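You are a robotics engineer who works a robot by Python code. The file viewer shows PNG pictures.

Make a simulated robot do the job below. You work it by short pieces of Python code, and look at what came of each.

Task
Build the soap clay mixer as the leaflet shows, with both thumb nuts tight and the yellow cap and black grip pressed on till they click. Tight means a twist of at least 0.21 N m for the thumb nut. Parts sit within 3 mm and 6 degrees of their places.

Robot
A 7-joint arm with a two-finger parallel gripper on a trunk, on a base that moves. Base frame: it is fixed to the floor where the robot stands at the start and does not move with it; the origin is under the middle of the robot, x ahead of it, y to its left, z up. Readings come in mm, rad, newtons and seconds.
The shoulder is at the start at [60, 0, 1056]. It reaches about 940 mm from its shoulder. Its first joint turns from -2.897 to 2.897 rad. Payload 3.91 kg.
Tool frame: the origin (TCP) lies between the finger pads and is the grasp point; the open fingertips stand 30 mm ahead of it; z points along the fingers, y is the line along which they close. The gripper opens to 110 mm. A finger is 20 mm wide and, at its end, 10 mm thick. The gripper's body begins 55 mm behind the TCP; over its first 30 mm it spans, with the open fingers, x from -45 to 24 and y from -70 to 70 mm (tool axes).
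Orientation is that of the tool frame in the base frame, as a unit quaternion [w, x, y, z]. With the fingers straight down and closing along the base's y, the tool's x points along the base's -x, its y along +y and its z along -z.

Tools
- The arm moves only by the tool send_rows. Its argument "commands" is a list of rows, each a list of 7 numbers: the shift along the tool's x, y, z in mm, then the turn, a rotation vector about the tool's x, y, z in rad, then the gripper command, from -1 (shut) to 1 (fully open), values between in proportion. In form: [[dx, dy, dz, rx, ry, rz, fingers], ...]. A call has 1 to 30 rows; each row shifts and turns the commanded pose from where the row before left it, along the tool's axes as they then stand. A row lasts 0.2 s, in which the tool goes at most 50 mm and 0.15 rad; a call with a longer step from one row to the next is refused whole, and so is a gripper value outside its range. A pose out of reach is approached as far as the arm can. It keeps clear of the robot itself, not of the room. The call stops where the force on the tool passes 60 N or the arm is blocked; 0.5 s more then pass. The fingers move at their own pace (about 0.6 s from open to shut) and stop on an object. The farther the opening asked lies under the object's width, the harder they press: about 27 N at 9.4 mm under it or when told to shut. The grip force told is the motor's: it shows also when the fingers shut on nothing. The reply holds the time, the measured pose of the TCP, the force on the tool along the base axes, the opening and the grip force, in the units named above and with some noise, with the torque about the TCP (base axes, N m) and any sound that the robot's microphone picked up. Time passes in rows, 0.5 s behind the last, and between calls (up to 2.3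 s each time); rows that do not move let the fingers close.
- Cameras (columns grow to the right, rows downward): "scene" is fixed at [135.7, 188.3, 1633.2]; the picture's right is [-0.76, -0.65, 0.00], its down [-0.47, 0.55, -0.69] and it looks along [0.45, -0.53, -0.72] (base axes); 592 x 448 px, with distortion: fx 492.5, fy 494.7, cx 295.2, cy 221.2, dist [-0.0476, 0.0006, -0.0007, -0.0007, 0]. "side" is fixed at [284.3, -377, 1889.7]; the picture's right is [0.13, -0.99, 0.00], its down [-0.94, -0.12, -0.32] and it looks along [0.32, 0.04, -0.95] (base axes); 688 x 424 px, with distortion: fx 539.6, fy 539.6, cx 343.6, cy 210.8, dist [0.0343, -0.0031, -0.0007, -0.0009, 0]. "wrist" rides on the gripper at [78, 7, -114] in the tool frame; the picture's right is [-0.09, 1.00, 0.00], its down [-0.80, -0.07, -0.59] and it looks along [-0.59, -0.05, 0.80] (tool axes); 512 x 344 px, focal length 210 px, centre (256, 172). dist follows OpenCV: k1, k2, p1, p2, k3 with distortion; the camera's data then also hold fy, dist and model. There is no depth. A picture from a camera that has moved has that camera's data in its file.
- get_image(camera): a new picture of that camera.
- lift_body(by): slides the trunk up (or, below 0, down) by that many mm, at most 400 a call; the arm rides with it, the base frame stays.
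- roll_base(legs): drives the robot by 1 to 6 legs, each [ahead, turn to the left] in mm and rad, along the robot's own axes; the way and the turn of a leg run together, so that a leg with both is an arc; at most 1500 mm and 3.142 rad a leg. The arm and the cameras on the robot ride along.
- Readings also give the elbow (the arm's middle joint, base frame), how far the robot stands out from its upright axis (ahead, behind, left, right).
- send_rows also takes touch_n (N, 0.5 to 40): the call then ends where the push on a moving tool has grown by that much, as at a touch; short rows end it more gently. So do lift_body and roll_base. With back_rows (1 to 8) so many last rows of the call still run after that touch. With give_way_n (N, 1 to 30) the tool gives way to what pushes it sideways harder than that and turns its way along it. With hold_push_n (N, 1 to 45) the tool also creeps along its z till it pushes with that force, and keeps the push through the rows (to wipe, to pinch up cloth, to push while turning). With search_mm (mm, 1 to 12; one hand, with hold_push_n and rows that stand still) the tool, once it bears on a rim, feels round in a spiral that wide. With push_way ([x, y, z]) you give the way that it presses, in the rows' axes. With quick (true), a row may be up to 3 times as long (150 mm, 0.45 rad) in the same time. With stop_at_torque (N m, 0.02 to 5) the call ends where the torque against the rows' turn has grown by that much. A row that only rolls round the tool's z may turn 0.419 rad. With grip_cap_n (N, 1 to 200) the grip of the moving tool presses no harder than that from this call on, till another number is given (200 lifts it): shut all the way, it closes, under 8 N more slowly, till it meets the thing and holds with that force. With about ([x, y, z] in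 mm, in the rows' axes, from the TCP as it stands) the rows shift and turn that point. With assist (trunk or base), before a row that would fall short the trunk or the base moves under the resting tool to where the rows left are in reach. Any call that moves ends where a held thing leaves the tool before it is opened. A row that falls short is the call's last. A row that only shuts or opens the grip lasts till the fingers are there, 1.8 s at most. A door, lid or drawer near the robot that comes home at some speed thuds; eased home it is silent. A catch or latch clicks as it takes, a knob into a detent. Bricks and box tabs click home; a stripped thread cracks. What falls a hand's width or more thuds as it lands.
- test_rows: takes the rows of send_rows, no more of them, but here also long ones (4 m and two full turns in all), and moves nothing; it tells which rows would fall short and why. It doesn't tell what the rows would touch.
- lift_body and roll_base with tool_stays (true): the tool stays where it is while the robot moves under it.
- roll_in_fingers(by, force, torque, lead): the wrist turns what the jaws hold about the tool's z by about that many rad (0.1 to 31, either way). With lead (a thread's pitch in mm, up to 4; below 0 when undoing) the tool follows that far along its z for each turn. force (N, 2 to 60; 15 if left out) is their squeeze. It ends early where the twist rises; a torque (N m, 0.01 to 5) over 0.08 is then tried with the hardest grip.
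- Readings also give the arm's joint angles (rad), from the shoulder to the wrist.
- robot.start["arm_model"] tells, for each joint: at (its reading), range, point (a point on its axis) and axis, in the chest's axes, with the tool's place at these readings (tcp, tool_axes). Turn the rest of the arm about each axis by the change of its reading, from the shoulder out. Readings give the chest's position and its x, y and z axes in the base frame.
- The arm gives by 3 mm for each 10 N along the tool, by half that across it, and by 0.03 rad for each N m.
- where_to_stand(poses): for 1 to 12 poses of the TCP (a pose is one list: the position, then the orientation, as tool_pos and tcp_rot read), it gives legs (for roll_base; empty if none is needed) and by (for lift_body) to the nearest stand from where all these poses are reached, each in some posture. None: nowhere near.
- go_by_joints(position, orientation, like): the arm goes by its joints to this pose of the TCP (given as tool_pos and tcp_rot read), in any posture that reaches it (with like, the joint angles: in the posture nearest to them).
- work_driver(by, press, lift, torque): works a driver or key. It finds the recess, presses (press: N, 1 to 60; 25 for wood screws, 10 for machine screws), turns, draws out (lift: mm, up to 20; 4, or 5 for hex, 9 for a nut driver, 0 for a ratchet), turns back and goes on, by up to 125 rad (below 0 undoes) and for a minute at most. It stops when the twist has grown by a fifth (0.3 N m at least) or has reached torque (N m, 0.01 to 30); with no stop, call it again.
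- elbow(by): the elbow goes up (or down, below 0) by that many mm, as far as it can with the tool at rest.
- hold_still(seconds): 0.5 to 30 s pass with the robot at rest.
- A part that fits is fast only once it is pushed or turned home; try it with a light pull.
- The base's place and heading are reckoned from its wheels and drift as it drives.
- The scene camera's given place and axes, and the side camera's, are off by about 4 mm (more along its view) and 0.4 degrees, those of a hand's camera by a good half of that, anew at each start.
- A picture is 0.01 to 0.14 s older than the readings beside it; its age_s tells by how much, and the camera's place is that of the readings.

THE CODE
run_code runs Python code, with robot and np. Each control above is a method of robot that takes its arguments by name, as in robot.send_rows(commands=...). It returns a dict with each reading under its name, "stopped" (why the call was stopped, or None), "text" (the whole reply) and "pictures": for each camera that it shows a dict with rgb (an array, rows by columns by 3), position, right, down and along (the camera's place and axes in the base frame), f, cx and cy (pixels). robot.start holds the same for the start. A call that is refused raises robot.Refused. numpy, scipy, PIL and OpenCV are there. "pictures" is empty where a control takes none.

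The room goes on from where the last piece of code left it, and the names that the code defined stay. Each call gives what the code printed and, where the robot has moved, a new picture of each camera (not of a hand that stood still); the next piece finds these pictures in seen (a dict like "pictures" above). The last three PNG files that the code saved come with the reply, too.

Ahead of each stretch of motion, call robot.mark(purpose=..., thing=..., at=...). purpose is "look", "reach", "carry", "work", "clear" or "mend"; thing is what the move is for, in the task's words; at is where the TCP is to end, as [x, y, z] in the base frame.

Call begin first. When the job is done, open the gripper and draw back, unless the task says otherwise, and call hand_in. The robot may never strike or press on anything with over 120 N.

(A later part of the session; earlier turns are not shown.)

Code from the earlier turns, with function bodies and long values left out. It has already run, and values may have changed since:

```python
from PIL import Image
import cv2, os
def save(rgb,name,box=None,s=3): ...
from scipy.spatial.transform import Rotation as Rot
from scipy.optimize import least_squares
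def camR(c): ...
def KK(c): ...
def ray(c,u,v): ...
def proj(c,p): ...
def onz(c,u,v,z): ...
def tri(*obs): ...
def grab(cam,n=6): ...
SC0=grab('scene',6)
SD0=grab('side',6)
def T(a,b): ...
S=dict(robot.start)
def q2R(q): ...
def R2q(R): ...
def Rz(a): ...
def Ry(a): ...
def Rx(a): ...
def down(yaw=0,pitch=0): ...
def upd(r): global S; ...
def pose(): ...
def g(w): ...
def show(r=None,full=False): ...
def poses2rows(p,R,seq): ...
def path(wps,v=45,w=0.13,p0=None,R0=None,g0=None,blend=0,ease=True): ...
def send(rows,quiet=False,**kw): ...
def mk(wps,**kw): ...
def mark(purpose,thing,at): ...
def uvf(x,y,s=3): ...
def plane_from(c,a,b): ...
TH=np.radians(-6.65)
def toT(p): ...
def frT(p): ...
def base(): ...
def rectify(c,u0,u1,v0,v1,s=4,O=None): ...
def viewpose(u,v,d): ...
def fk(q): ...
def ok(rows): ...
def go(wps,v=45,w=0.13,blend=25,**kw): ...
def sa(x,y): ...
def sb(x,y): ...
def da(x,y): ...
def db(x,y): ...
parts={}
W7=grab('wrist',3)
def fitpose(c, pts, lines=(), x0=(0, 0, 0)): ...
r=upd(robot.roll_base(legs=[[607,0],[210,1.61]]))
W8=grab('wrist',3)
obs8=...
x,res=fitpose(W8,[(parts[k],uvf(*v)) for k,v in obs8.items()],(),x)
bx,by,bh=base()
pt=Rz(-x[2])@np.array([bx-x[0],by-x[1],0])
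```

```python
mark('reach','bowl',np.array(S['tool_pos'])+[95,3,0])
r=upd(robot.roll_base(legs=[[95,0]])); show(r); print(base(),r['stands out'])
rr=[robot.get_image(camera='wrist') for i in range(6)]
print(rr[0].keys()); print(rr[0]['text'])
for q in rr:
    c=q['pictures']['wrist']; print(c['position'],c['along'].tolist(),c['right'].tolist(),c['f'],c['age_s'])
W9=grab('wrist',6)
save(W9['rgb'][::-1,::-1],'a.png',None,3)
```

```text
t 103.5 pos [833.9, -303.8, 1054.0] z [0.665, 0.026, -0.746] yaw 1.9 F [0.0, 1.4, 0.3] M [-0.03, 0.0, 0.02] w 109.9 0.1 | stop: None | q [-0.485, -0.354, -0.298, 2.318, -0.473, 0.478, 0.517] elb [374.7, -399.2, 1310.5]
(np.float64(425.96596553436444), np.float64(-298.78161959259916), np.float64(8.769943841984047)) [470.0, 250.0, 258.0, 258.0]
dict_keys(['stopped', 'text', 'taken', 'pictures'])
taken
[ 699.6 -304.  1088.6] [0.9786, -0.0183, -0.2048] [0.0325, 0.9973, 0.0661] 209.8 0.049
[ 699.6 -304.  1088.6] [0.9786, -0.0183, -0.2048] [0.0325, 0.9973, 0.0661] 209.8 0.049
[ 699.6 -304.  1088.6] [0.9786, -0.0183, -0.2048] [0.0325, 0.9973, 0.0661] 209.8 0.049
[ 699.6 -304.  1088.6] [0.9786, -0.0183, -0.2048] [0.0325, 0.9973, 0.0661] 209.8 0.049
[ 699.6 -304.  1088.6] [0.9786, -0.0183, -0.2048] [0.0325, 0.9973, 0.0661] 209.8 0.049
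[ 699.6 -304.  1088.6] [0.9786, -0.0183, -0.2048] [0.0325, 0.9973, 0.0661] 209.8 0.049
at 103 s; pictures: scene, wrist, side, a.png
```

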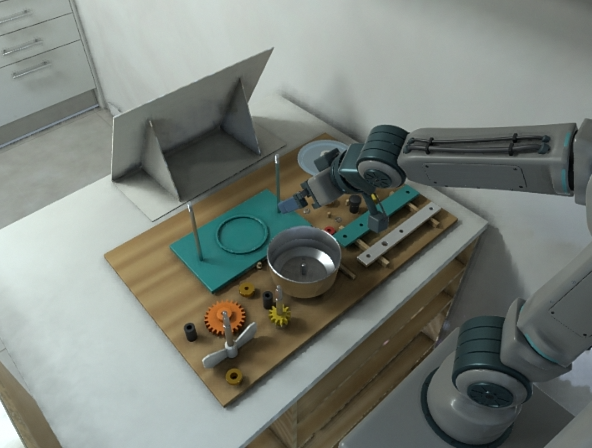

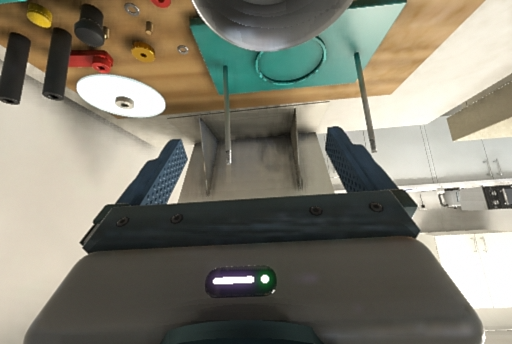

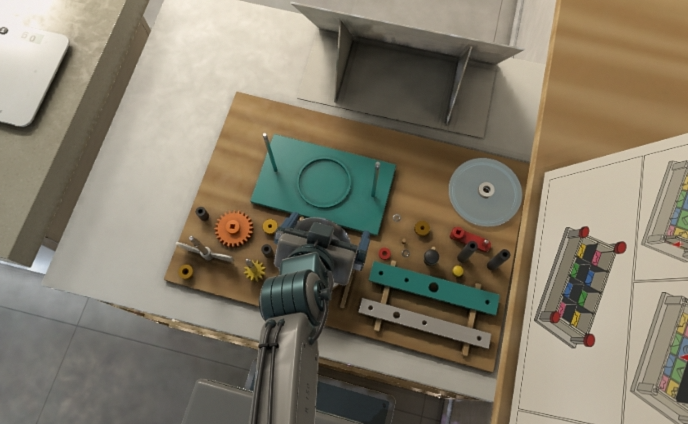

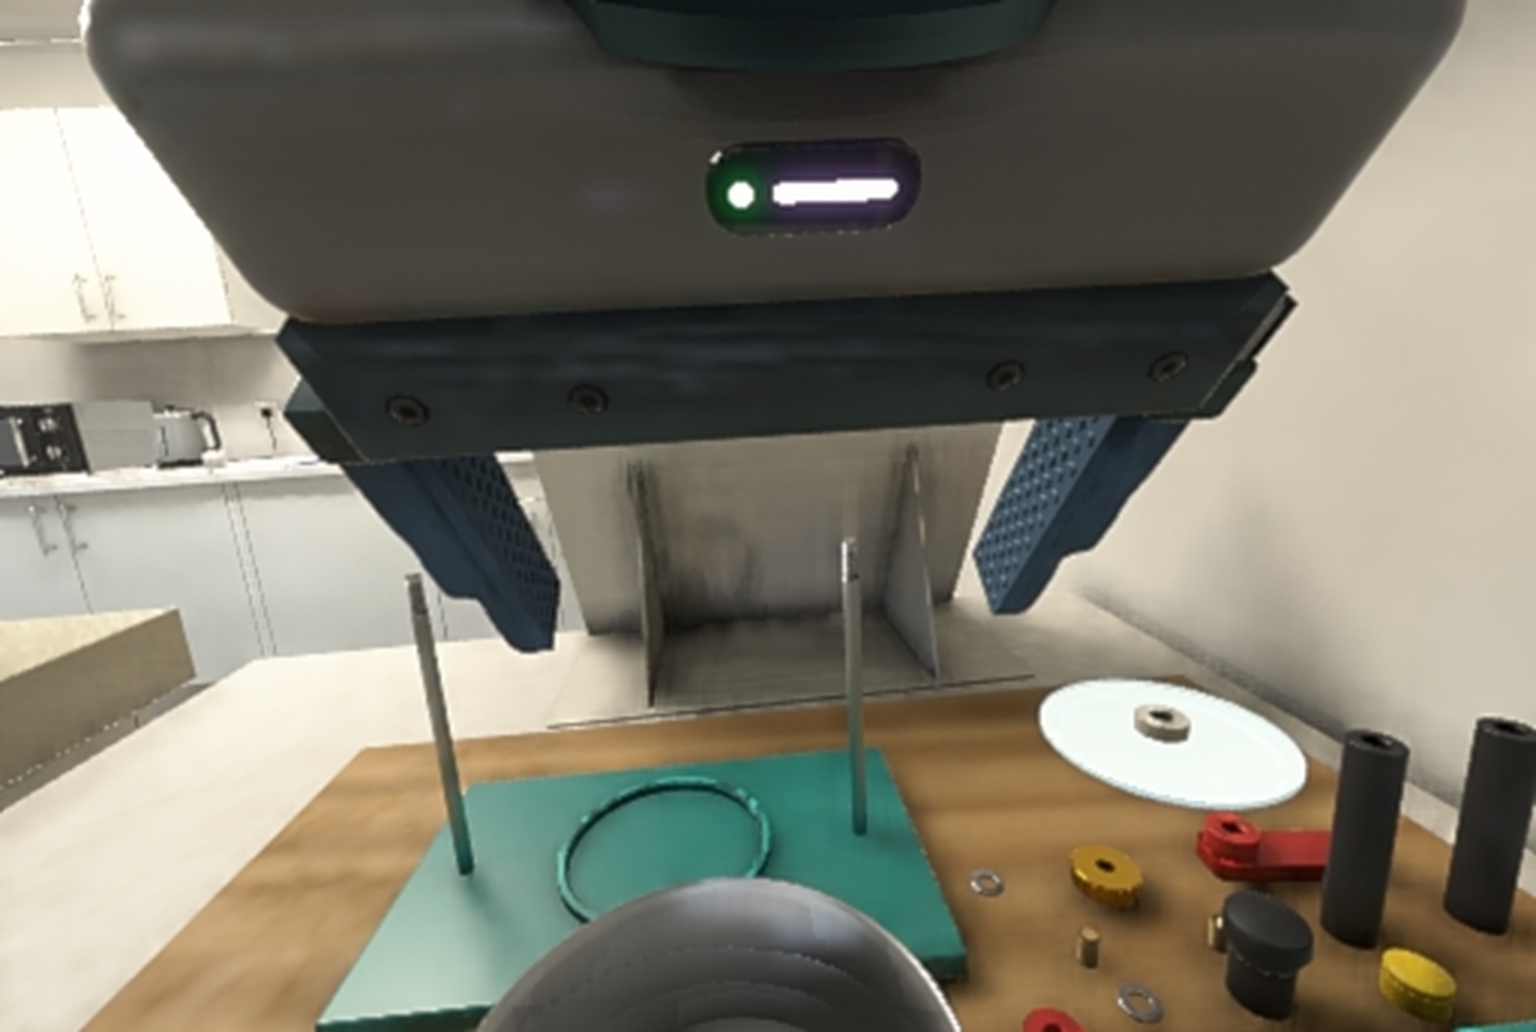

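```python
obs9=dict(sp_l1=(1375,739),sp_l2=(1507,727),nut2=(1104,865),lid=(1162,715),crank_hub=(1232,825),postR=(848,541),postL=(413,576),wash1=(986,882),wash2=(1139,1002),red=(1054,1023))
def f(x):
    res=[]
    for c,ob in ((W8,obs8),(W9,obs9)):
        for k,v in ob.items(): res+=list(proj(c,frT(Rz(x[2])@parts[k]+[x[0],x[1],x[3]]))[0]-uvf(*v))
    return res
s=least_squares(f,list(x)+[0]); print(s.x,np.std(s.fun))
WA=np.degrees(TH)+s.x[2]; WR=Rz(WA); WO=frT([s.x[0],s.x[1],0]); DZ=s.x[3]
def toW(p): return (np.asarray(p,float)-WO)@WR
def frW(p): return np.asarray(p,float)@WR.T+WO
def camW(c):
    d=dict(c); d['position']=toW(c['position'])
    for k in('right','down','along'): d[k]=np.asarray(c[k])@WR
    return d
def poseW():
    p,R=pose(); return toW(p),WR.T@R
def goW(wps,**kw):
    return go([(frW(w[0]),(WR@w[1]) if len(w)>1 and w[1] is not None else None,w[2] if len(w)>2 else None) for w in wps],**kw)
def markW(a,b,p): mark(a,b,frW(p))
def show(r=None,full=False):
    r=r or S
    R=WR.T@q2R(r['tcp_rot'])
    print('t',r['t'],'W',np.round(toW(r['tool_pos']),1).tolist(),'z',np.round(R[:2,2],3).tolist(),'yaw %.2f'%np.degrees(np.arctan2(-R[0,1],R[1,1])),'F',np.round(np.array(r['ft_force'])@WR,1).tolist(),'M',np.round(np.array(r['moment'])@WR,2).tolist(),'w',r['grip_width'],r['grip_force'],'| stop:',r['stopped'],'| q',r['joint angles'],'elb',np.round(toW(r['elbow'])).tolist())
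    known=('t:','tool_pos','tcp_rot','ft_force','moment:','grip_width','grip_force','joint angles','elbow','trunk travel','robot x','stands out','chest')
    ex=[l for l in r['text'].split('\n') if not l.startswith(known)]
    if ex: print('   >>',' / '.join(ex))
V={}
def snap(name,n=6):
    c=camW(grab('wrist',n)); c['S']={k:v for k,v in S.items() if k!='pictures'}; c['tool']=poseW(); V[name]=c; return c
snap('w9'); show(); print('chest',toW(S['chest position']))
tp=[554,-227,1010]
markW('reach','bowl',[554,-227,880])
goW([(tp,down(0),g(36))])
c=snap('bowl_a')
save(c['rgb'][::-1,::-1],'a.png',(0,130,512,344),3)
```

```text
[276.38 -51.47   9.81   5.42] 0.6821066528932787
t 103.5 W [552.3, -251.5, 1054.0] z [0.666, -0.011] yaw -1.23 F [0.1, 1.4, 0.3] M [-0.03, 0.0, 0.02] w 109.9 0.1 | stop: None | q [-0.485, -0.354, -0.298, 2.318, -0.473, 0.478, 0.517] elb [89.0, -321.0, 1310.0]
chest [ 109.55 -269.13  940.9 ]
t 105.3 W [555.2, -227.7, 1010.2] z [0.004, 0.004] yaw -0.07 F [-0.0, -0.6, -0.5] M [-0.0, -0.02, 0.03] w 36.2 0.0 | stop: None | q [-0.621, 0.037, -0.51, 1.948, 0.023, 1.157, 0.086] elb [219.0, -259.0, 1320.0]
   >> joints allow a turn about the tool's z of: [2.793, -2.967]
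at 105 s; pictures: scene, wrist, side, a.png
```

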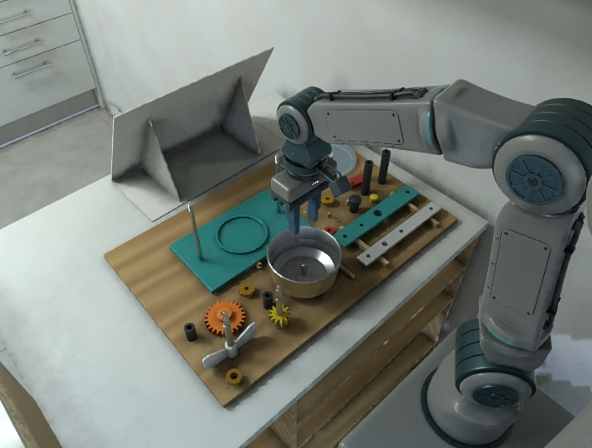

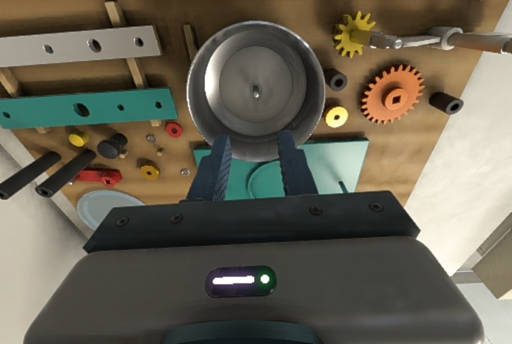

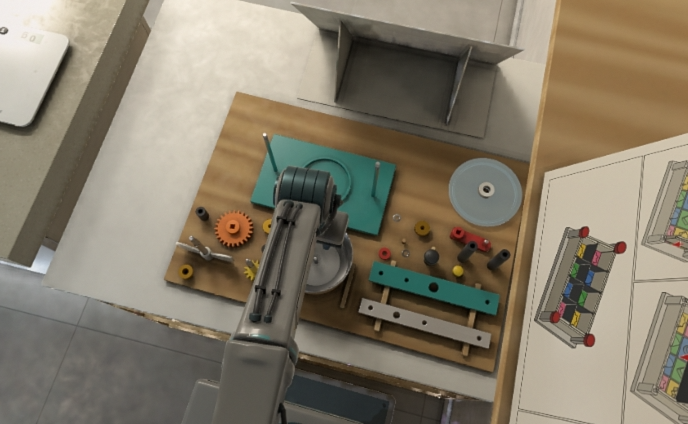

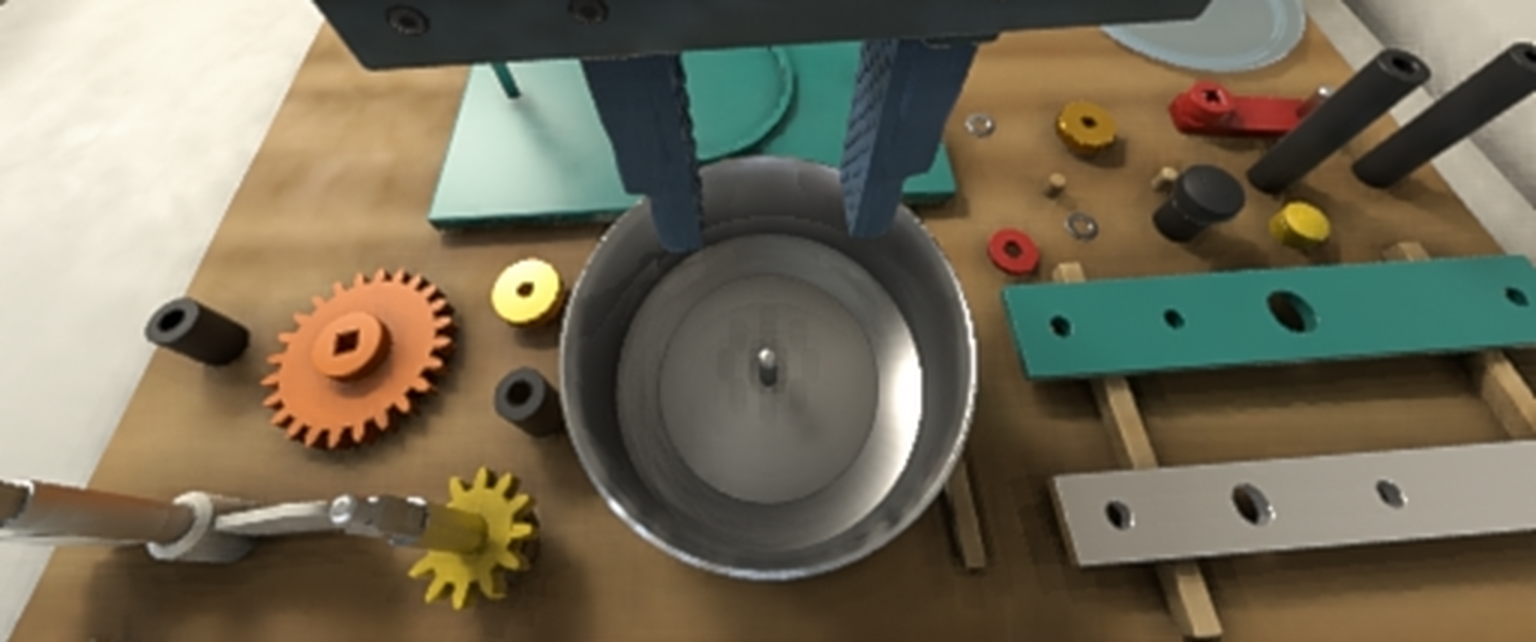

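```python
rec=[]
np.set_printoptions(precision=3,suppress=True,linewidth=170)
def camonly(): return camW(robot.get_image(camera='wrist')['pictures']['wrist'])
for i in range(5):
    if i: upd(robot.hold_still(seconds=0.5))
    c=camonly(); p,R=poseW(); rec.append((S,c))
    print(p,S['tcp_rot'],c['position'],c['along'],c['right'],S['joint angles'],S['chest position'],S['robot x, y, heading'],S['ft_force'])
print(S['text'])
```

```text
[ 555.22  -227.673 1010.2  ] [0.002, -0.027, 1.0, 0.002] [ 475.226 -221.748 1125.3  ] [ 0.595 -0.052 -0.802] [0.091 0.996 0.003] [-0.621, 0.037, -0.51, 1.948, 0.023, 1.157, 0.086] [392.7, -345.9, 940.9] [388.5, -346.1, 0.037] [0.0, -0.6, -0.5]
[ 555.326 -227.578 1010.1  ] [0.003, -0.027, 1.0, 0.002] [ 475.231 -221.648 1125.2  ] [ 0.595 -0.052 -0.802] [0.091 0.996 0.003] [-0.621, 0.037, -0.51, 1.948, 0.023, 1.157, 0.087] [392.8, -345.8, 940.9] [388.5, -346.1, 0.038] [0.2, 0.7, 0.8]
[ 555.326 -227.578 1010.1  ] [0.003, -0.027, 1.0, 0.002] [ 475.231 -221.648 1125.2  ] [ 0.595 -0.052 -0.802] [0.091 0.996 0.003] [-0.621, 0.037, -0.51, 1.948, 0.023, 1.157, 0.087] [392.8, -345.8, 940.9] [388.5, -346.1, 0.038] [-0.5, -0.6, -0.3]
[ 555.326 -227.578 1010.1  ] [0.003, -0.027, 1.0, 0.002] [ 475.231 -221.648 1125.2  ] [ 0.595 -0.052 -0.802] [0.091 0.996 0.003] [-0.621, 0.037, -0.51, 1.948, 0.023, 1.157, 0.087] [392.8, -345.8, 940.9] [388.5, -346.1, 0.038] [-0.8, -0.3, -0.7]
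[ 555.326 -227.578 1010.1  ] [0.003, -0.027, 1.0, 0.002] [ 475.231 -221.648 1125.2  ] [ 0.595 -0.052 -0.802] [0.091 0.996 0.003] [-0.621, 0.037, -0.51, 1.948, 0.023, 1.157, 0.087] [392.8, -345.8, 940.9] [388.5, -346.1, 0.038] [0.6, -0.1, 1.1]
t: 107.3
tool_pos: [835.6, -279.7, 1010.1]
tcp_rot: [0.003, -0.027, 1.0, 0.002]
ft_force: [0.6, -0.1, 1.1]
mean force: [-0.06, -0.42, 0.14]
moment: [-0.04, 0.04, -0.02]
grip_width: 36.2
grip_force: 0.0
joint angles: [-0.621, 0.037, -0.51, 1.948, 0.023, 1.157, 0.087]
elbow: [501.6, -330.4, 1320.1]
trunk travel left (down, up): [-386.0, 224.0]
robot x, y, heading: [388.5, -346.1, 0.038]
stands out: [489.0, 250.0, 258.0, 258.0]
chest position: [392.8, -345.8, 940.9]
chest axes: [[0.9993, 0.0376, 0.0], [-0.0376, 0.9993, -0.0001], [0.0, 0.0001, 1.0]]
at 107 s; pictures: scene, wrist, side
```

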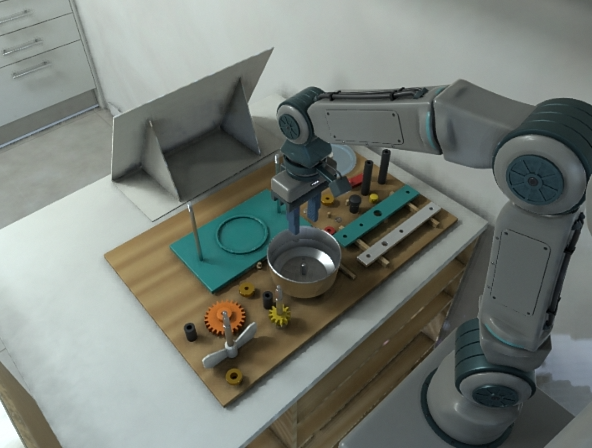

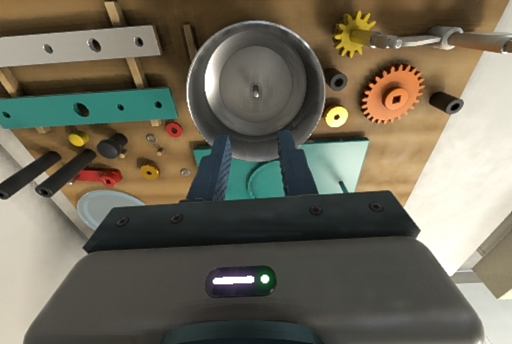

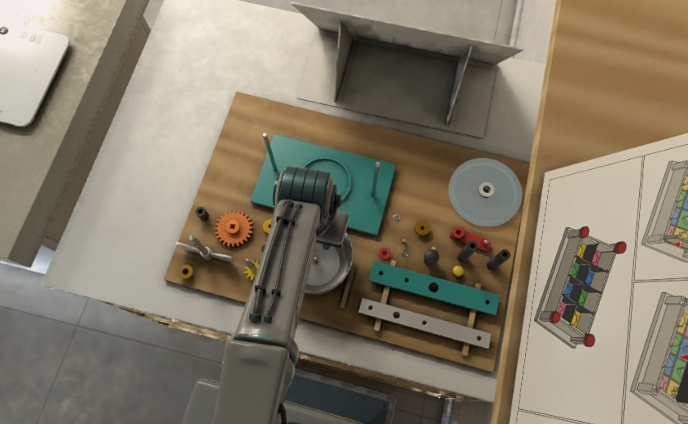

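```python
from scipy.ndimage import map_coordinates, gaussian_filter, gaussian_filter1d
from PIL import ImageDraw
def fkW(St):
    p,R,_,_=fk(St['joint angles']); A=np.array(St['chest axes']).T
    return toW(A@p+St['chest position']), WR.T@A@R
for n in('w9','bowl_a'):
    c=V[n]; p,R=c['tool']; pf,Rf=fkW(c['S'])
    print(n,'cam in tool(read)',R.T@(c['position']-p),'in tool(fk)',Rf.T@(c['position']-pf),'fk-read',pf-p)
    print(camR(c)@R); print(camR(c)@Rf)
def ortho(c,z,X,Y,s=6,name=None,grid=10,marks=()):
    xs=np.arange(X[1],X[0],-1/s); ys=np.arange(Y[1],Y[0],-1/s)
    yy,xx=np.meshgrid(ys,xs); m=proj(c,np.c_[xx.ravel(),yy.ravel(),np.full(xx.size,z)]).reshape(*xx.shape,2).astype(np.float32)
    im=cv2.remap(c['rgb'],m[...,0],m[...,1],cv2.INTER_CUBIC)
    I=Image.fromarray(im); d=ImageDraw.Draw(I)
    if grid:
        for x in np.arange(np.ceil(X[0]/grid)*grid,X[1],grid): v=(X[1]-x)*s; d.line([0,v,8,v],fill=(255,255,0)); d.text((10,v-5),'%d'%x,fill=(255,255,0))
        for y in np.arange(np.ceil(Y[0]/grid)*grid,Y[1],grid): u=(Y[1]-y)*s; d.line([u,0,u,8],fill=(255,255,0)); d.text((u-10,10),'%d'%y,fill=(255,255,0))
    for (x,y,r) in marks:
        u,v=(Y[1]-y)*s,(X[1]-x)*s; d.ellipse([u-r*s,v-r*s,u+r*s,v+r*s],outline=(0,255,0))
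    if name: I.save(name)
    return I
def circ(x,y,z,r,a0=0,a1=360,n=48,R=None):
    a=np.radians(np.linspace(a0,a1,n,endpoint=(a1-a0)<360)); L=np.c_[r*np.cos(a),r*np.sin(a),0*a]
    if R is not None: L=L@R.T
    return L+[x,y,z]
def zoom(c,ctr,half=(40,30),s=12,curves=(),pts=(),name=None,flip=True,gamma=1.0):
    u,v=ctr if len(ctr)==2 else proj(c,ctr)[0]
    u0=int(round(u-half[0])); v0=int(round(v-half[1])); w,h=2*half[0],2*half[1]
    rgb=c['rgb'] if gamma==1 else (255*(c['rgb']/255.)**gamma).astype(np.uint8)
    I=Image.fromarray(rgb).crop((u0,v0,u0+w,v0+h)).resize((w*s,h*s),Image.BICUBIC)
    if flip: I=I.rotate(180)
    d=ImageDraw.Draw(I)
    def m(q):
        q=(np.atleast_2d(q)-[u0,v0]+.5)*s
        return (np.array([w*s,h*s])-q) if flip else q
    cols=[(0,255,0),(255,0,255),(0,255,255),(255,255,0),(255,80,80),(255,255,255)]
    for i,cv in enumerate(curves):
        for q in m(proj(c,cv)): d.ellipse([q[0]-1,q[1]-1,q[0]+1,q[1]+1],fill=cols[i%6])
    for P_ in pts:
        for q in m(P_): d.ellipse([q[0]-1.5,q[1]-1.5,q[0]+1.5,q[1]+1.5],fill=(255,0,0))
    st=10 if max(w,h)>50 else 5
    for uu in range(int(np.ceil(u0/st)*st),u0+w,st): q=m([uu,v0])[0]; d.line([q[0],0,q[0],6],fill=(255,255,0)); d.text((q[0]-9,7),str(uu),fill=(255,255,0))
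    for vv in range(int(np.ceil(v0/st)*st),v0+h,st): q=m([u0,vv])[0]; d.line([0,q[1],6,q[1]],fill=(255,255,0)); d.text((8,q[1]-5),str(vv),fill=(255,255,0))
    if name: I.save(name)
    return I
def tile(ims,name,cols=3):
    w=max(i.width for i in ims);h=max(i.height for i in ims); rows=(len(ims)+cols-1)//cols
    T_=Image.new('RGB',(w*min(cols,len(ims)),h*rows))
    for k,i in enumerate(ims): T_.paste(i,((k%cols)*w,(k//cols)*h))
    T_.save(name)
c=V['bowl_a']
ortho(c,852,(440,720),(-600,50),2.5,'a.png',20)
tile([zoom(c,(256,90),(24,24),14),zoom(c,(256,140),(48,24),7)],'b.png',2)
```

```text
w9 cam in tool(read) [  77.15     4.479 -115.159] in tool(fk) [  76.817    6.314 -115.593] fk-read [ 0.042 -1.805 -0.402]
[[-0.091  0.996 -0.002]
 [-0.8   -0.074 -0.595]
 [-0.593 -0.052  0.803]]
[[-0.091  0.996 -0.002]
 [-0.801 -0.074 -0.595]
 [-0.592 -0.052  0.804]]
bowl_a cam in tool(read) [  79.529    6.274 -115.404] in tool(fk) [  78.6      6.952 -115.756] fk-read [-0.921 -0.766 -0.348]
[[-0.09   0.996  0.001]
 [-0.801 -0.071 -0.594]
 [-0.592 -0.054  0.805]]
[[-0.089  0.996  0.001]
 [-0.801 -0.071 -0.594]
 [-0.591 -0.054  0.805]]
at 107 s; pictures: a.png, b.png
```

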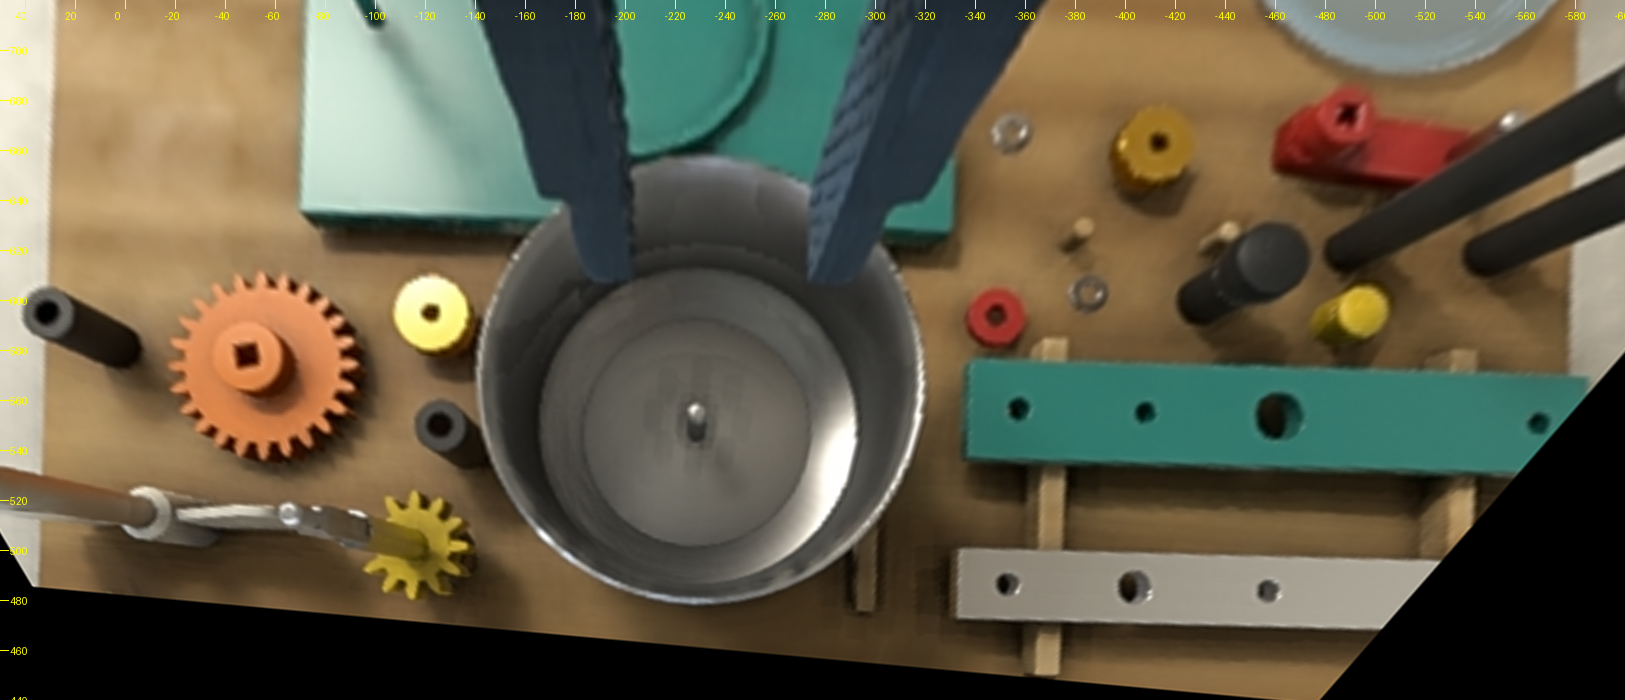

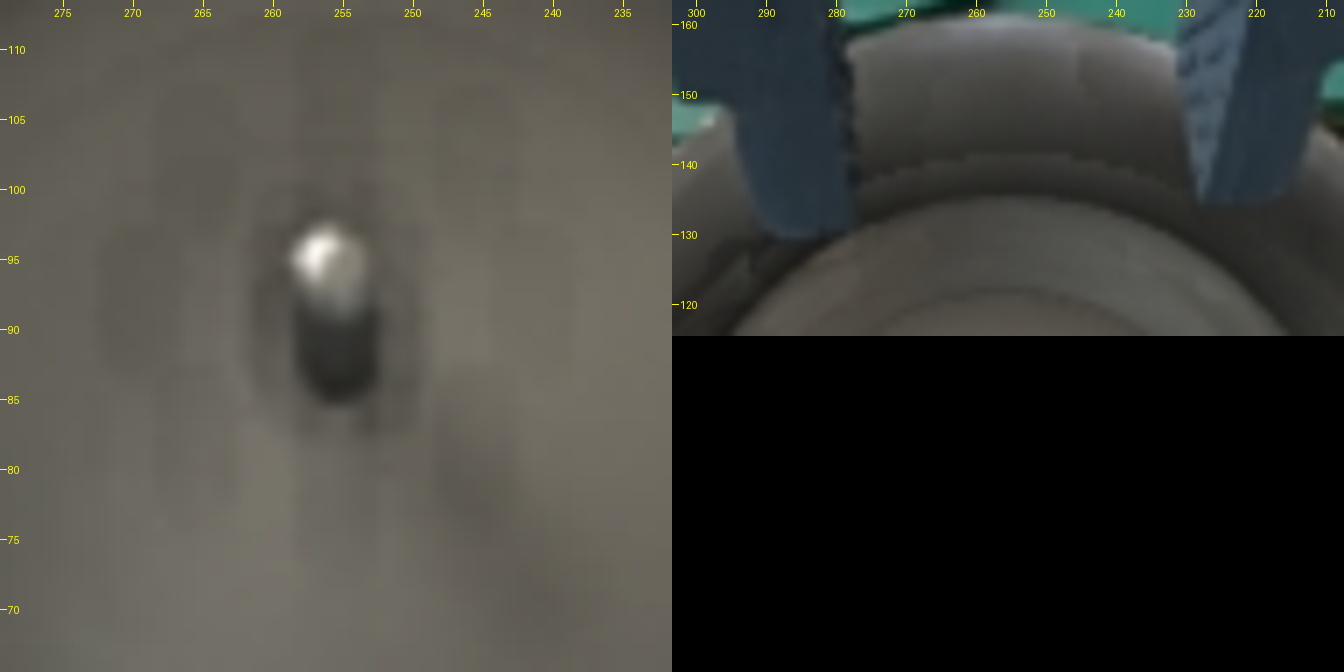

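```python
def edgepts(c,P3,closed=True,win=2.5,pol=0,col=None,ref=None):
    """subpixel edge points near projected curve P3; pol=+1: brighter outward (away from ref)"""
    uv=proj(c,P3)
    t=(np.roll(uv,-1,0)-np.roll(uv,1,0)) if closed else np.gradient(uv,axis=0)
    n=np.c_[t[:,1],-t[:,0]]; n/=np.linalg.norm(n,axis=1)[:,None]
    rf=uv.mean(0) if ref is None else ref
    n*=np.sign(((uv-rf)*n).sum(1))[:,None]
    s=np.arange(-win-1,win+1.001,0.1); Q=uv[:,None,:]+s[None,:,None]*n[:,None,:]
    if 'spl' not in c:
        from scipy.ndimage import spline_filter
        c['spl']=[spline_filter(c['rgb'][...,k].astype(float),3) for k in range(3)]
    prof=np.stack([map_coordinates(c['spl'][k],[Q[...,1],Q[...,0]],order=3,prefilter=False,mode='nearest') for k in range(3)],-1)
    d=gaussian_filter1d(prof,4,axis=1,order=1)*10
    if col is not None: m=d@(np.array(col,float)/np.linalg.norm(col))
    elif pol: m=pol*d.sum(-1)/1.732
    else: m=np.linalg.norm(d,axis=-1)
    m[:,:10]=-1e3; m[:,-10:]=-1e3
    k=m.argmax(1); i=np.arange(len(k)); st=m[i,k]
    H,W_=c['rgb'].shape[:2]
    good=(k>10)&(k<len(s)-11)&(st>4)&(uv[:,0]>2)&(uv[:,0]<W_-3)&(uv[:,1]>2)&(uv[:,1]<H-3)
    return Q[i,k],n,st,good
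def fitc(c,x,y,z,r,arcs=((0,360),),win=2.5,pol=0,col=None,fixr=False,it=3,n=48):
    for k in range(it):
        E=[];N=[];A=[]
        for a0,a1 in arcs:
            nn=max(5,int(n*(a1-a0)/360)); P3=circ(x,y,z,r,a0,a1,nn)
            e,nr,st,gd=edgepts(c,P3,closed=(a1-a0)>=360,win=win if k==0 else min(win,1.5),pol=pol,col=col,ref=proj(c,[x,y,z])[0])
            E.append(e[gd]);N.append(nr[gd]);A.append(((P3-[x,y,z])/r)[gd])
        E,N,A=map(np.concatenate,(E,N,A))
        if len(E)<5: return None
        def f(p):
            rr=r if fixr else p[2]
            return ((proj(c,A*rr+[p[0],p[1],z])-E)*N).sum(1)
        s=least_squares(f,[x,y,r],loss='cauchy',f_scale=0.25); x,y=s.x[:2]; r=r if fixr else s.x[2]
    return dict(x=x,y=y,z=z,r=r,rms=float(np.median(np.abs(s.fun))*1.48),n=len(E),E=E,uv=proj(c,[x,y,z])[0],p=np.array([x,y,z]))
def fs(f): return 'None' if f is None else 'x %.2f y %.2f z %.1f r %.2f rms %.2f n %d'%(f['x'],f['y'],f['z'],f['r'],f['rms'],f['n'])
def camT(c):
    d=dict(c); d['position']=toT(c['position'])+[0,0,DZ]
    for k in('right','down','along'): d[k]=toT(c[k])
    return d
V['sc0']=camT(SC0); V['sd0']=camT(SD0); V['w8']=camW(W8)
PW={k:v+[0,0,DZ] for k,v in parts.items()}
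# feature: (centre, radius, polarity/colour)
FE=dict(tealL=(PW['tealL'],4.5,1),tealP=(PW['tealP'],4.2,1),tealC=(PW['tealC'],10,0),tealR=(PW['tealR'],4.5,1),
 greyL=(PW['greyL'],4.5,1),greyP=(PW['greyP'],6.5,1),greyC=(PW['greyC'],4.5,1),greyR=(PW['greyR'],4.5,1),
 red=(PW['red'],4.3,0),wash1=(PW['wash1'],8,0),wash2=(PW['wash2'],8,0),nut1=(PW['nut1'],3.7,1),nut2=(PW['nut2'],3.7,1),
 sp_s1=(PW['sp_s1'],4.6,1),sp_s2=(PW['sp_s2'],4.6,1),sp_l1=(PW['sp_l1'],4.6,1),sp_l2=(PW['sp_l2'],4.6,1),gear=(PW['gear'],5,1),bush=(PW['bush'],6.3,1),lid=(PW['lid'],7,1))
obsA=dict(tealL=(1060,326),tealP=(1174,318),tealC=(1292,312),tealR=(1516,296),greyL=(1120,514),greyP=(1252,504),greyC=(1391,493),red=(1013,250),wash1=(979,125),wash2=(1081,226),nut1=(525,290),nut2=(1089,122),sp_s1=(172,319),sp_s2=(520,394),sp_l1=(1404,64),gear=(346,342))
init={'bowl_a':{k:uvf(a,b+390) for k,(a,b) in obsA.items()},'w8':{k:uvf(*v) for k,v in obs8.items()},'w9':{k:uvf(*v) for k,v in obs9.items()}}
OB={}; ims=[]
for vn in('bowl_a','w8','w9','sc0','sd0'):
    c=V[vn]
    for k,(P_,r,pol) in FE.items():
        if vn in init:
            if k not in init[vn]: continue
            p0=onz(c,*init[vn][k],P_[2])
        else: p0=P_
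        f=fitc(c,p0[0],p0[1],P_[2],r,pol=pol,win=1.5,n=24)
        if f is None: continue
        OB[(vn,k)]=f['uv']
        ims.append(zoom(c,f['uv'],(10,10),8,curves=[circ(f['x'],f['y'],f['z'],f['r'],n=16)],flip=vn in init)); ImageDraw.Draw(ims[-1]).text((30,145),vn+' '+k,fill=(255,255,255))
tile(ims,'a.png',10)
```

```text
at 107 s; pictures: a.png
```

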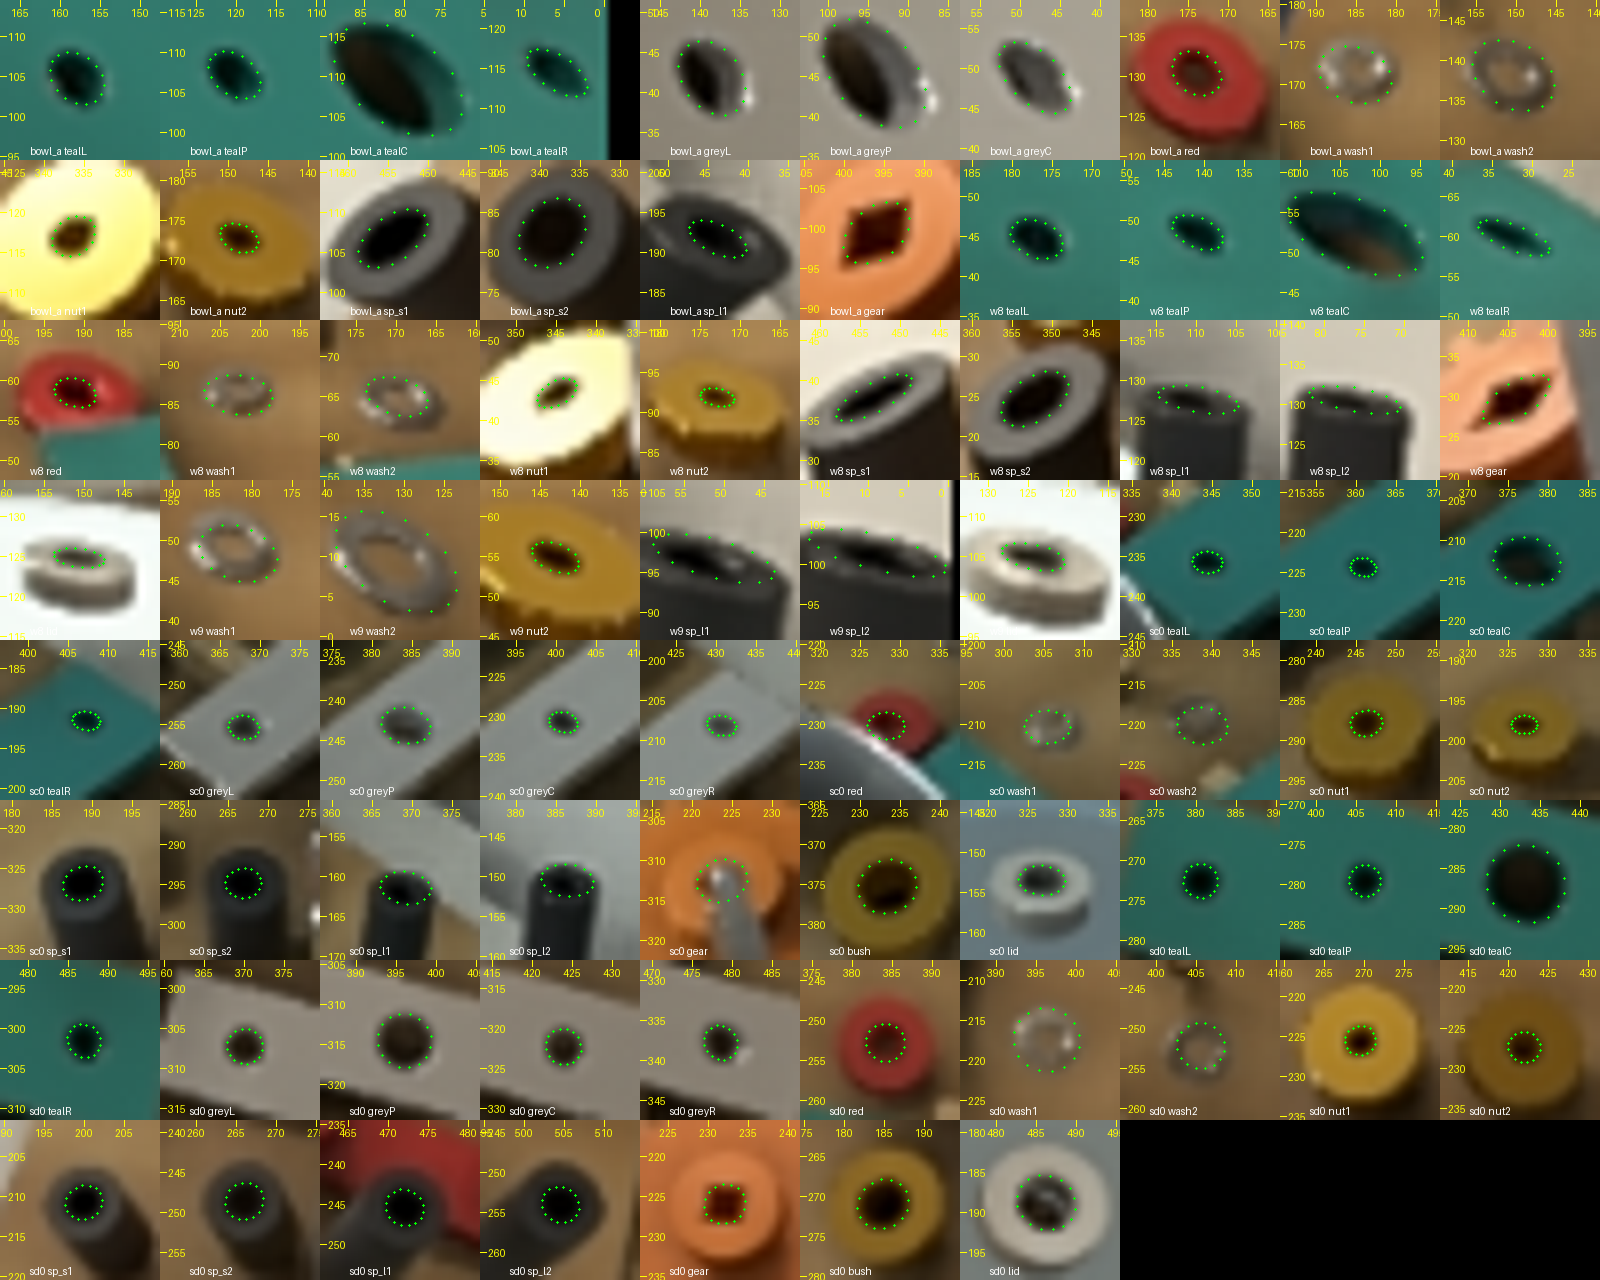

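```python
for k in [('w8','sp_l1'),('w8','sp_l2'),('w9','sp_l1'),('w9','sp_l2'),('sc0','gear'),('sc0','red')]: OB.pop(k,None)
OSIG={k:(0.5 if k[1].startswith('wash') or k[1]=='lid' or k[1].startswith('sp_l') else 0.2) for k in OB}
def adj(c,dp,dr,he=None):
    """he: hand-eye correction in camera axes (3 mm, 3 rad)"""
    d=dict(c); M=camR(c).T; p=np.array(c['position'],float)
    u,_,vt=np.linalg.svd(M); M=u@vt
    if he is not None: p=p+M@he[:3]; M=M@Rot.from_rotvec(he[3:6]).as_matrix()
    M=Rot.from_rotvec(dr).as_matrix()@M
    d['position']=p+dp; d['right'],d['down'],d['along']=M.T
    return d
MAP={k:np.array(v[0],float) for k,v in FE.items()}; CV={}; HE=np.zeros(6); DV={}
def bundle(views=None,verbose=True,extra=None):
    global HE
    views=views or sorted({v for v,k in OB}); ks=sorted({k for v,k in OB if v in views})
    ks=[k for k in ks if sum((v,k) in OB for v in views)>=2]
    byv={v:[k for k in ks if (v,k) in OB] for v in views}
    x0=np.r_[HE,np.concatenate([DV.get(v,np.zeros(6)) for v in views]),np.concatenate([MAP[k] for k in ks])]
    nv=len(views); ki={k:i for i,k in enumerate(ks)}
    def cams(x): return {v:adj(V[v],x[6+6*i:9+6*i],x[9+6*i:12+6*i],None if v[:2] in('sc','sd') else x[:6]) for i,v in enumerate(views)}
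    def f(x):
        X=x[6+6*nv:].reshape(-1,3); cs=cams(x); res=[x[:3]/2.0,x[3:6]/0.005]
        for i,v in enumerate(views):
            d=x[6+6*i:12+6*i]
            sg=(10,0.02) if v[:2] in('sc','sd') else (3,0.005) if v=='w8' else (0.9,0.002)
            res+=[d[:3]/sg[0],d[3:]/sg[1]]
            if byv[v]:
                e=(proj(cs[v],X[[ki[k] for k in byv[v]]])-np.array([OB[(v,k)] for k in byv[v]]))/np.array([OSIG.get((v,k),0.2) for k in byv[v]])[:,None]
                e=e.ravel(); res.append(np.sign(e)*np.sqrt(8*np.log1p(e*e/8)))
        if extra: res.append(np.array(extra({k:X[ki[k]] for k in ks},x[:6])))
        return np.concatenate(res)
    s=least_squares(f,x0,x_scale=np.r_[[1]*3,[.003]*3,([1]*3+[.003]*3)*nv,np.ones(3*len(ks))]); x=s.x
    HE=x[:6]; CV.update(cams(x))
    for i,v in enumerate(views): DV[v]=x[6+6*i:12+6*i]
    for k in ks: MAP[k]=x[6+6*nv:].reshape(-1,3)[ki[k]]
    if verbose:
        print('HE',HE[:3],HE[3:]*1000)
        for v in views:
            e={k:np.linalg.norm(proj(CV[v],MAP[k])[0]-OB[(v,k)]) for k in byv[v]}
            print(v,DV[v][:3].round(2),(DV[v][3:]*1000).round(1),'n',len(e),'rms %.2f'%np.sqrt(np.mean(np.square(list(e.values()) or [0]))),{k:round(float(a),1) for k,a in e.items() if a>0.6})
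    return s
bundle()
for k,v in MAP.items(): print(k,v.round(2))
print(np.linalg.norm(MAP['tealL']-MAP['tealR']),np.linalg.norm(MAP['tealP']-MAP['tealC']),np.linalg.norm(MAP['greyL']-MAP['greyR']))
```

```text
HE [-0.127  0.621 -1.51 ] [-1.212 -2.021 -2.867]
bowl_a [0.31 0.03 0.24] [-0.  -0.9  0.9] n 16 rms 0.11 {}
sc0 [ 0.18  0.11 -0.83] [-2.2  2.8 -2.4] n 18 rms 0.45 {'sp_l1': 0.8, 'wash1': 1.0, 'wash2': 1.4}
sd0 [ 4.31  1.27 -4.  ] [-2.5  5.2  2.9] n 20 rms 0.19 {'wash2': 0.7}
w8 [-0.66  0.01 -0.97] [-0.8  1.9 -0.8] n 13 rms 0.24 {'wash2': 0.8}
w9 [-0.29 -0.04 -0.12] [ 0.2  0.5 -0.7] n 4 rms 0.33 {'wash1': 0.6}
tealL [ 557.78 -359.14  852.57]
tealP [ 556.45 -410.21  852.59]
tealC [ 555.08 -464.23  852.77]
tealR [ 552.38 -569.23  852.84]
greyL [ 487.15 -354.55  852.98]
greyP [ 485.99 -405.69  852.79]
greyC [ 484.6  -460.02  852.34]
greyR [ 481.65 -564.72  852.84]
red [ 602.26 -357.12  837.22]
wash1 [ 682.85 -365.76  831.51]
wash2 [ 612.99 -398.79  834.6 ]
nut1 [ 598.44 -120.49  846.6 ]
nut2 [ 669.77 -419.88  846.34]
sp_s1 [589.13  18.41 866.49]
sp_s2 [ 546.82 -131.09  866.52]
sp_l1 [ 632.05 -510.21  926.35]
sp_l2 [ 629.69 -569.5   929.  ]
gear [577.79 -49.99 854.23]
bush [468.97  12.65 849.16]
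lid [ 780.25 -530.58  853.17]
210.1648592369424 54.031134031618016 210.24247507225567
at 107 s; pictures: none, as the robot has not moved
```

```python
def fitc3(specs,x,y,z,r,it=3,n=72,fixz=False,fixr=False,win=2.5):
    """specs: list of (cam, arcs, pol or colour)"""
    for k in range(it):
        D=[]
        for c,arcs,pol in specs:
            for a0,a1 in arcs:
                nn=max(5,int(n*(a1-a0)/360)); P3=circ(x,y,z,r,a0,a1,nn)
                kw=dict(col=pol) if isinstance(pol,(tuple,list)) else dict(pol=pol)
                e,nr,st,gd=edgepts(c,P3,closed=(a1-a0)>=360,win=win if k==0 else min(win,1.5),ref=proj(c,[x,y,z])[0],**kw)
                if gd.any(): D.append((c,e[gd],nr[gd],((P3-[x,y,z])/r)[gd]))
        def f(p): return np.concatenate([((proj(c,A*(r if fixr else p[3])+[p[0],p[1],z if fixz else p[2]])-E)*N).sum(1) for c,E,N,A in D])
        s=least_squares(f,[x,y,z,r],loss='cauchy',f_scale=0.25); x,y=s.x[:2]
        if not fixz: z=s.x[2]
        if not fixr: r=s.x[3]
    return dict(x=x,y=y,z=z,r=r,rms=float(np.median(np.abs(s.fun))*1.48),n=len(s.fun),p=np.array([x,y,z]))
def cf(f,**k): return circ(f['x'],f['y'],f['z'],f['r'],**k)
ALL=((0,360),)
ca,sc,sd,c8,c9=[CV[k] for k in('bowl_a','sc0','sd0','w8','w9')]
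pin,e=tri((ca,255.7,94.8),(sc,*sa(1075,240)),(sd,*da(1087,475)),(c8,*uvf(717,904))); print('pin top',pin,e)
pb,e=tri((ca,255.4,87.3),(sc,*sa(1077,305)),(sd,*da(1093,503)),(c8,*uvf(723,965))); print('pin bot',pb,e)
rim=fitc3([(ca,ALL,0),(sd,ALL,0),(sc,ALL,0),(c8,ALL,0)],pin[0],pin[1],908,71,win=3); print('rim',fs(rim))
flo=fitc3([(ca,ALL,-1),(sd,ALL,-1),(sc,((-80,60),),1)],pin[0],pin[1],838,47,win=3); print('floor',fs(flo))
for n,a,b,w9_,w8_ in [('base FL',(426,615),(631,310),(468,785),(503,711)),('base FR',(670,473),(909,378),(881,747),(851,682)),('base NL',(531,724),(578,464),(317,1022),(425,853)),('postL top',(475,508),(610,311),(413,576),None),('postL bot',(502,650),(633,393),(466,871),(521,763)),('postR top',(692,388),(869,376),(848,541),(817,509)),('postR bot',(697,531),(860,452),(860,831),(830,735))]:
    o=[(sc,a[0]/2.5-.5,a[1]/2.5-.5),(sd,b[0]/2.3-.5,b[1]/2.3-.5),(c9,*uvf(*w9_))]+([(c8,*uvf(*w8_))] if w8_ else [])
    print(n,*tri(*o))
ring=fitc3([(sd,ALL,-1),(sc,ALL,-1)],717,-203,850,55,win=2); print('ring',fs(ring))
tile([zoom(c,rim['p'],(80,80) if i in(0,3) else (50,50),5 if i in(0,3) else 8,[cf(rim),cf(flo)],flip=i in(0,3)) for i,c in enumerate((ca,sc,sd,c8))],'a.png',2)
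tile([zoom(c,ring['p'],(50,40),8,[cf(ring)],flip=i in(0,3)) for i,c in enumerate((ca,sc,sd,c9))],'b.png',2)
```

```text
pin top [ 550.857 -229.1    873.668] [0.6, 0.1, 0.6, 0.4]
pin bot [ 549.969 -229.55   843.832] [0.4, 0.3, 0.6, 0.3]
rim x 548.78 y -229.90 z 910.6 r 70.30 rms 0.58 n 253
floor x 549.72 y -229.69 z 843.8 r 46.48 rms 0.30 n 167
base FL [792.745 -68.631 849.362] [1.1, 4.1, 2.0, 6.7]
base FR [ 790.402 -338.869  845.915] [1.6, 3.1, 1.1, 0.9]
base NL [639.157 -67.984 848.675] [1.2, 1.0, 1.1, 1.5]
postL top [ 717.915  -97.655 1009.959] [0.7, 0.5, 0.4]
postL bot [717.722 -96.31  847.244] [1.0, 1.2, 0.4, 0.4]
postR top [ 714.557 -306.639 1008.852] [0.3, 0.2, 1.5, 1.7]
postR bot [ 712.705 -307.667  846.71 ] [1.3, 2.1, 0.8, 0.6]
ring x 716.23 y -202.28 z 851.9 r 55.88 rms 0.15 n 142
at 107 s; pictures: a.png, b.png
```

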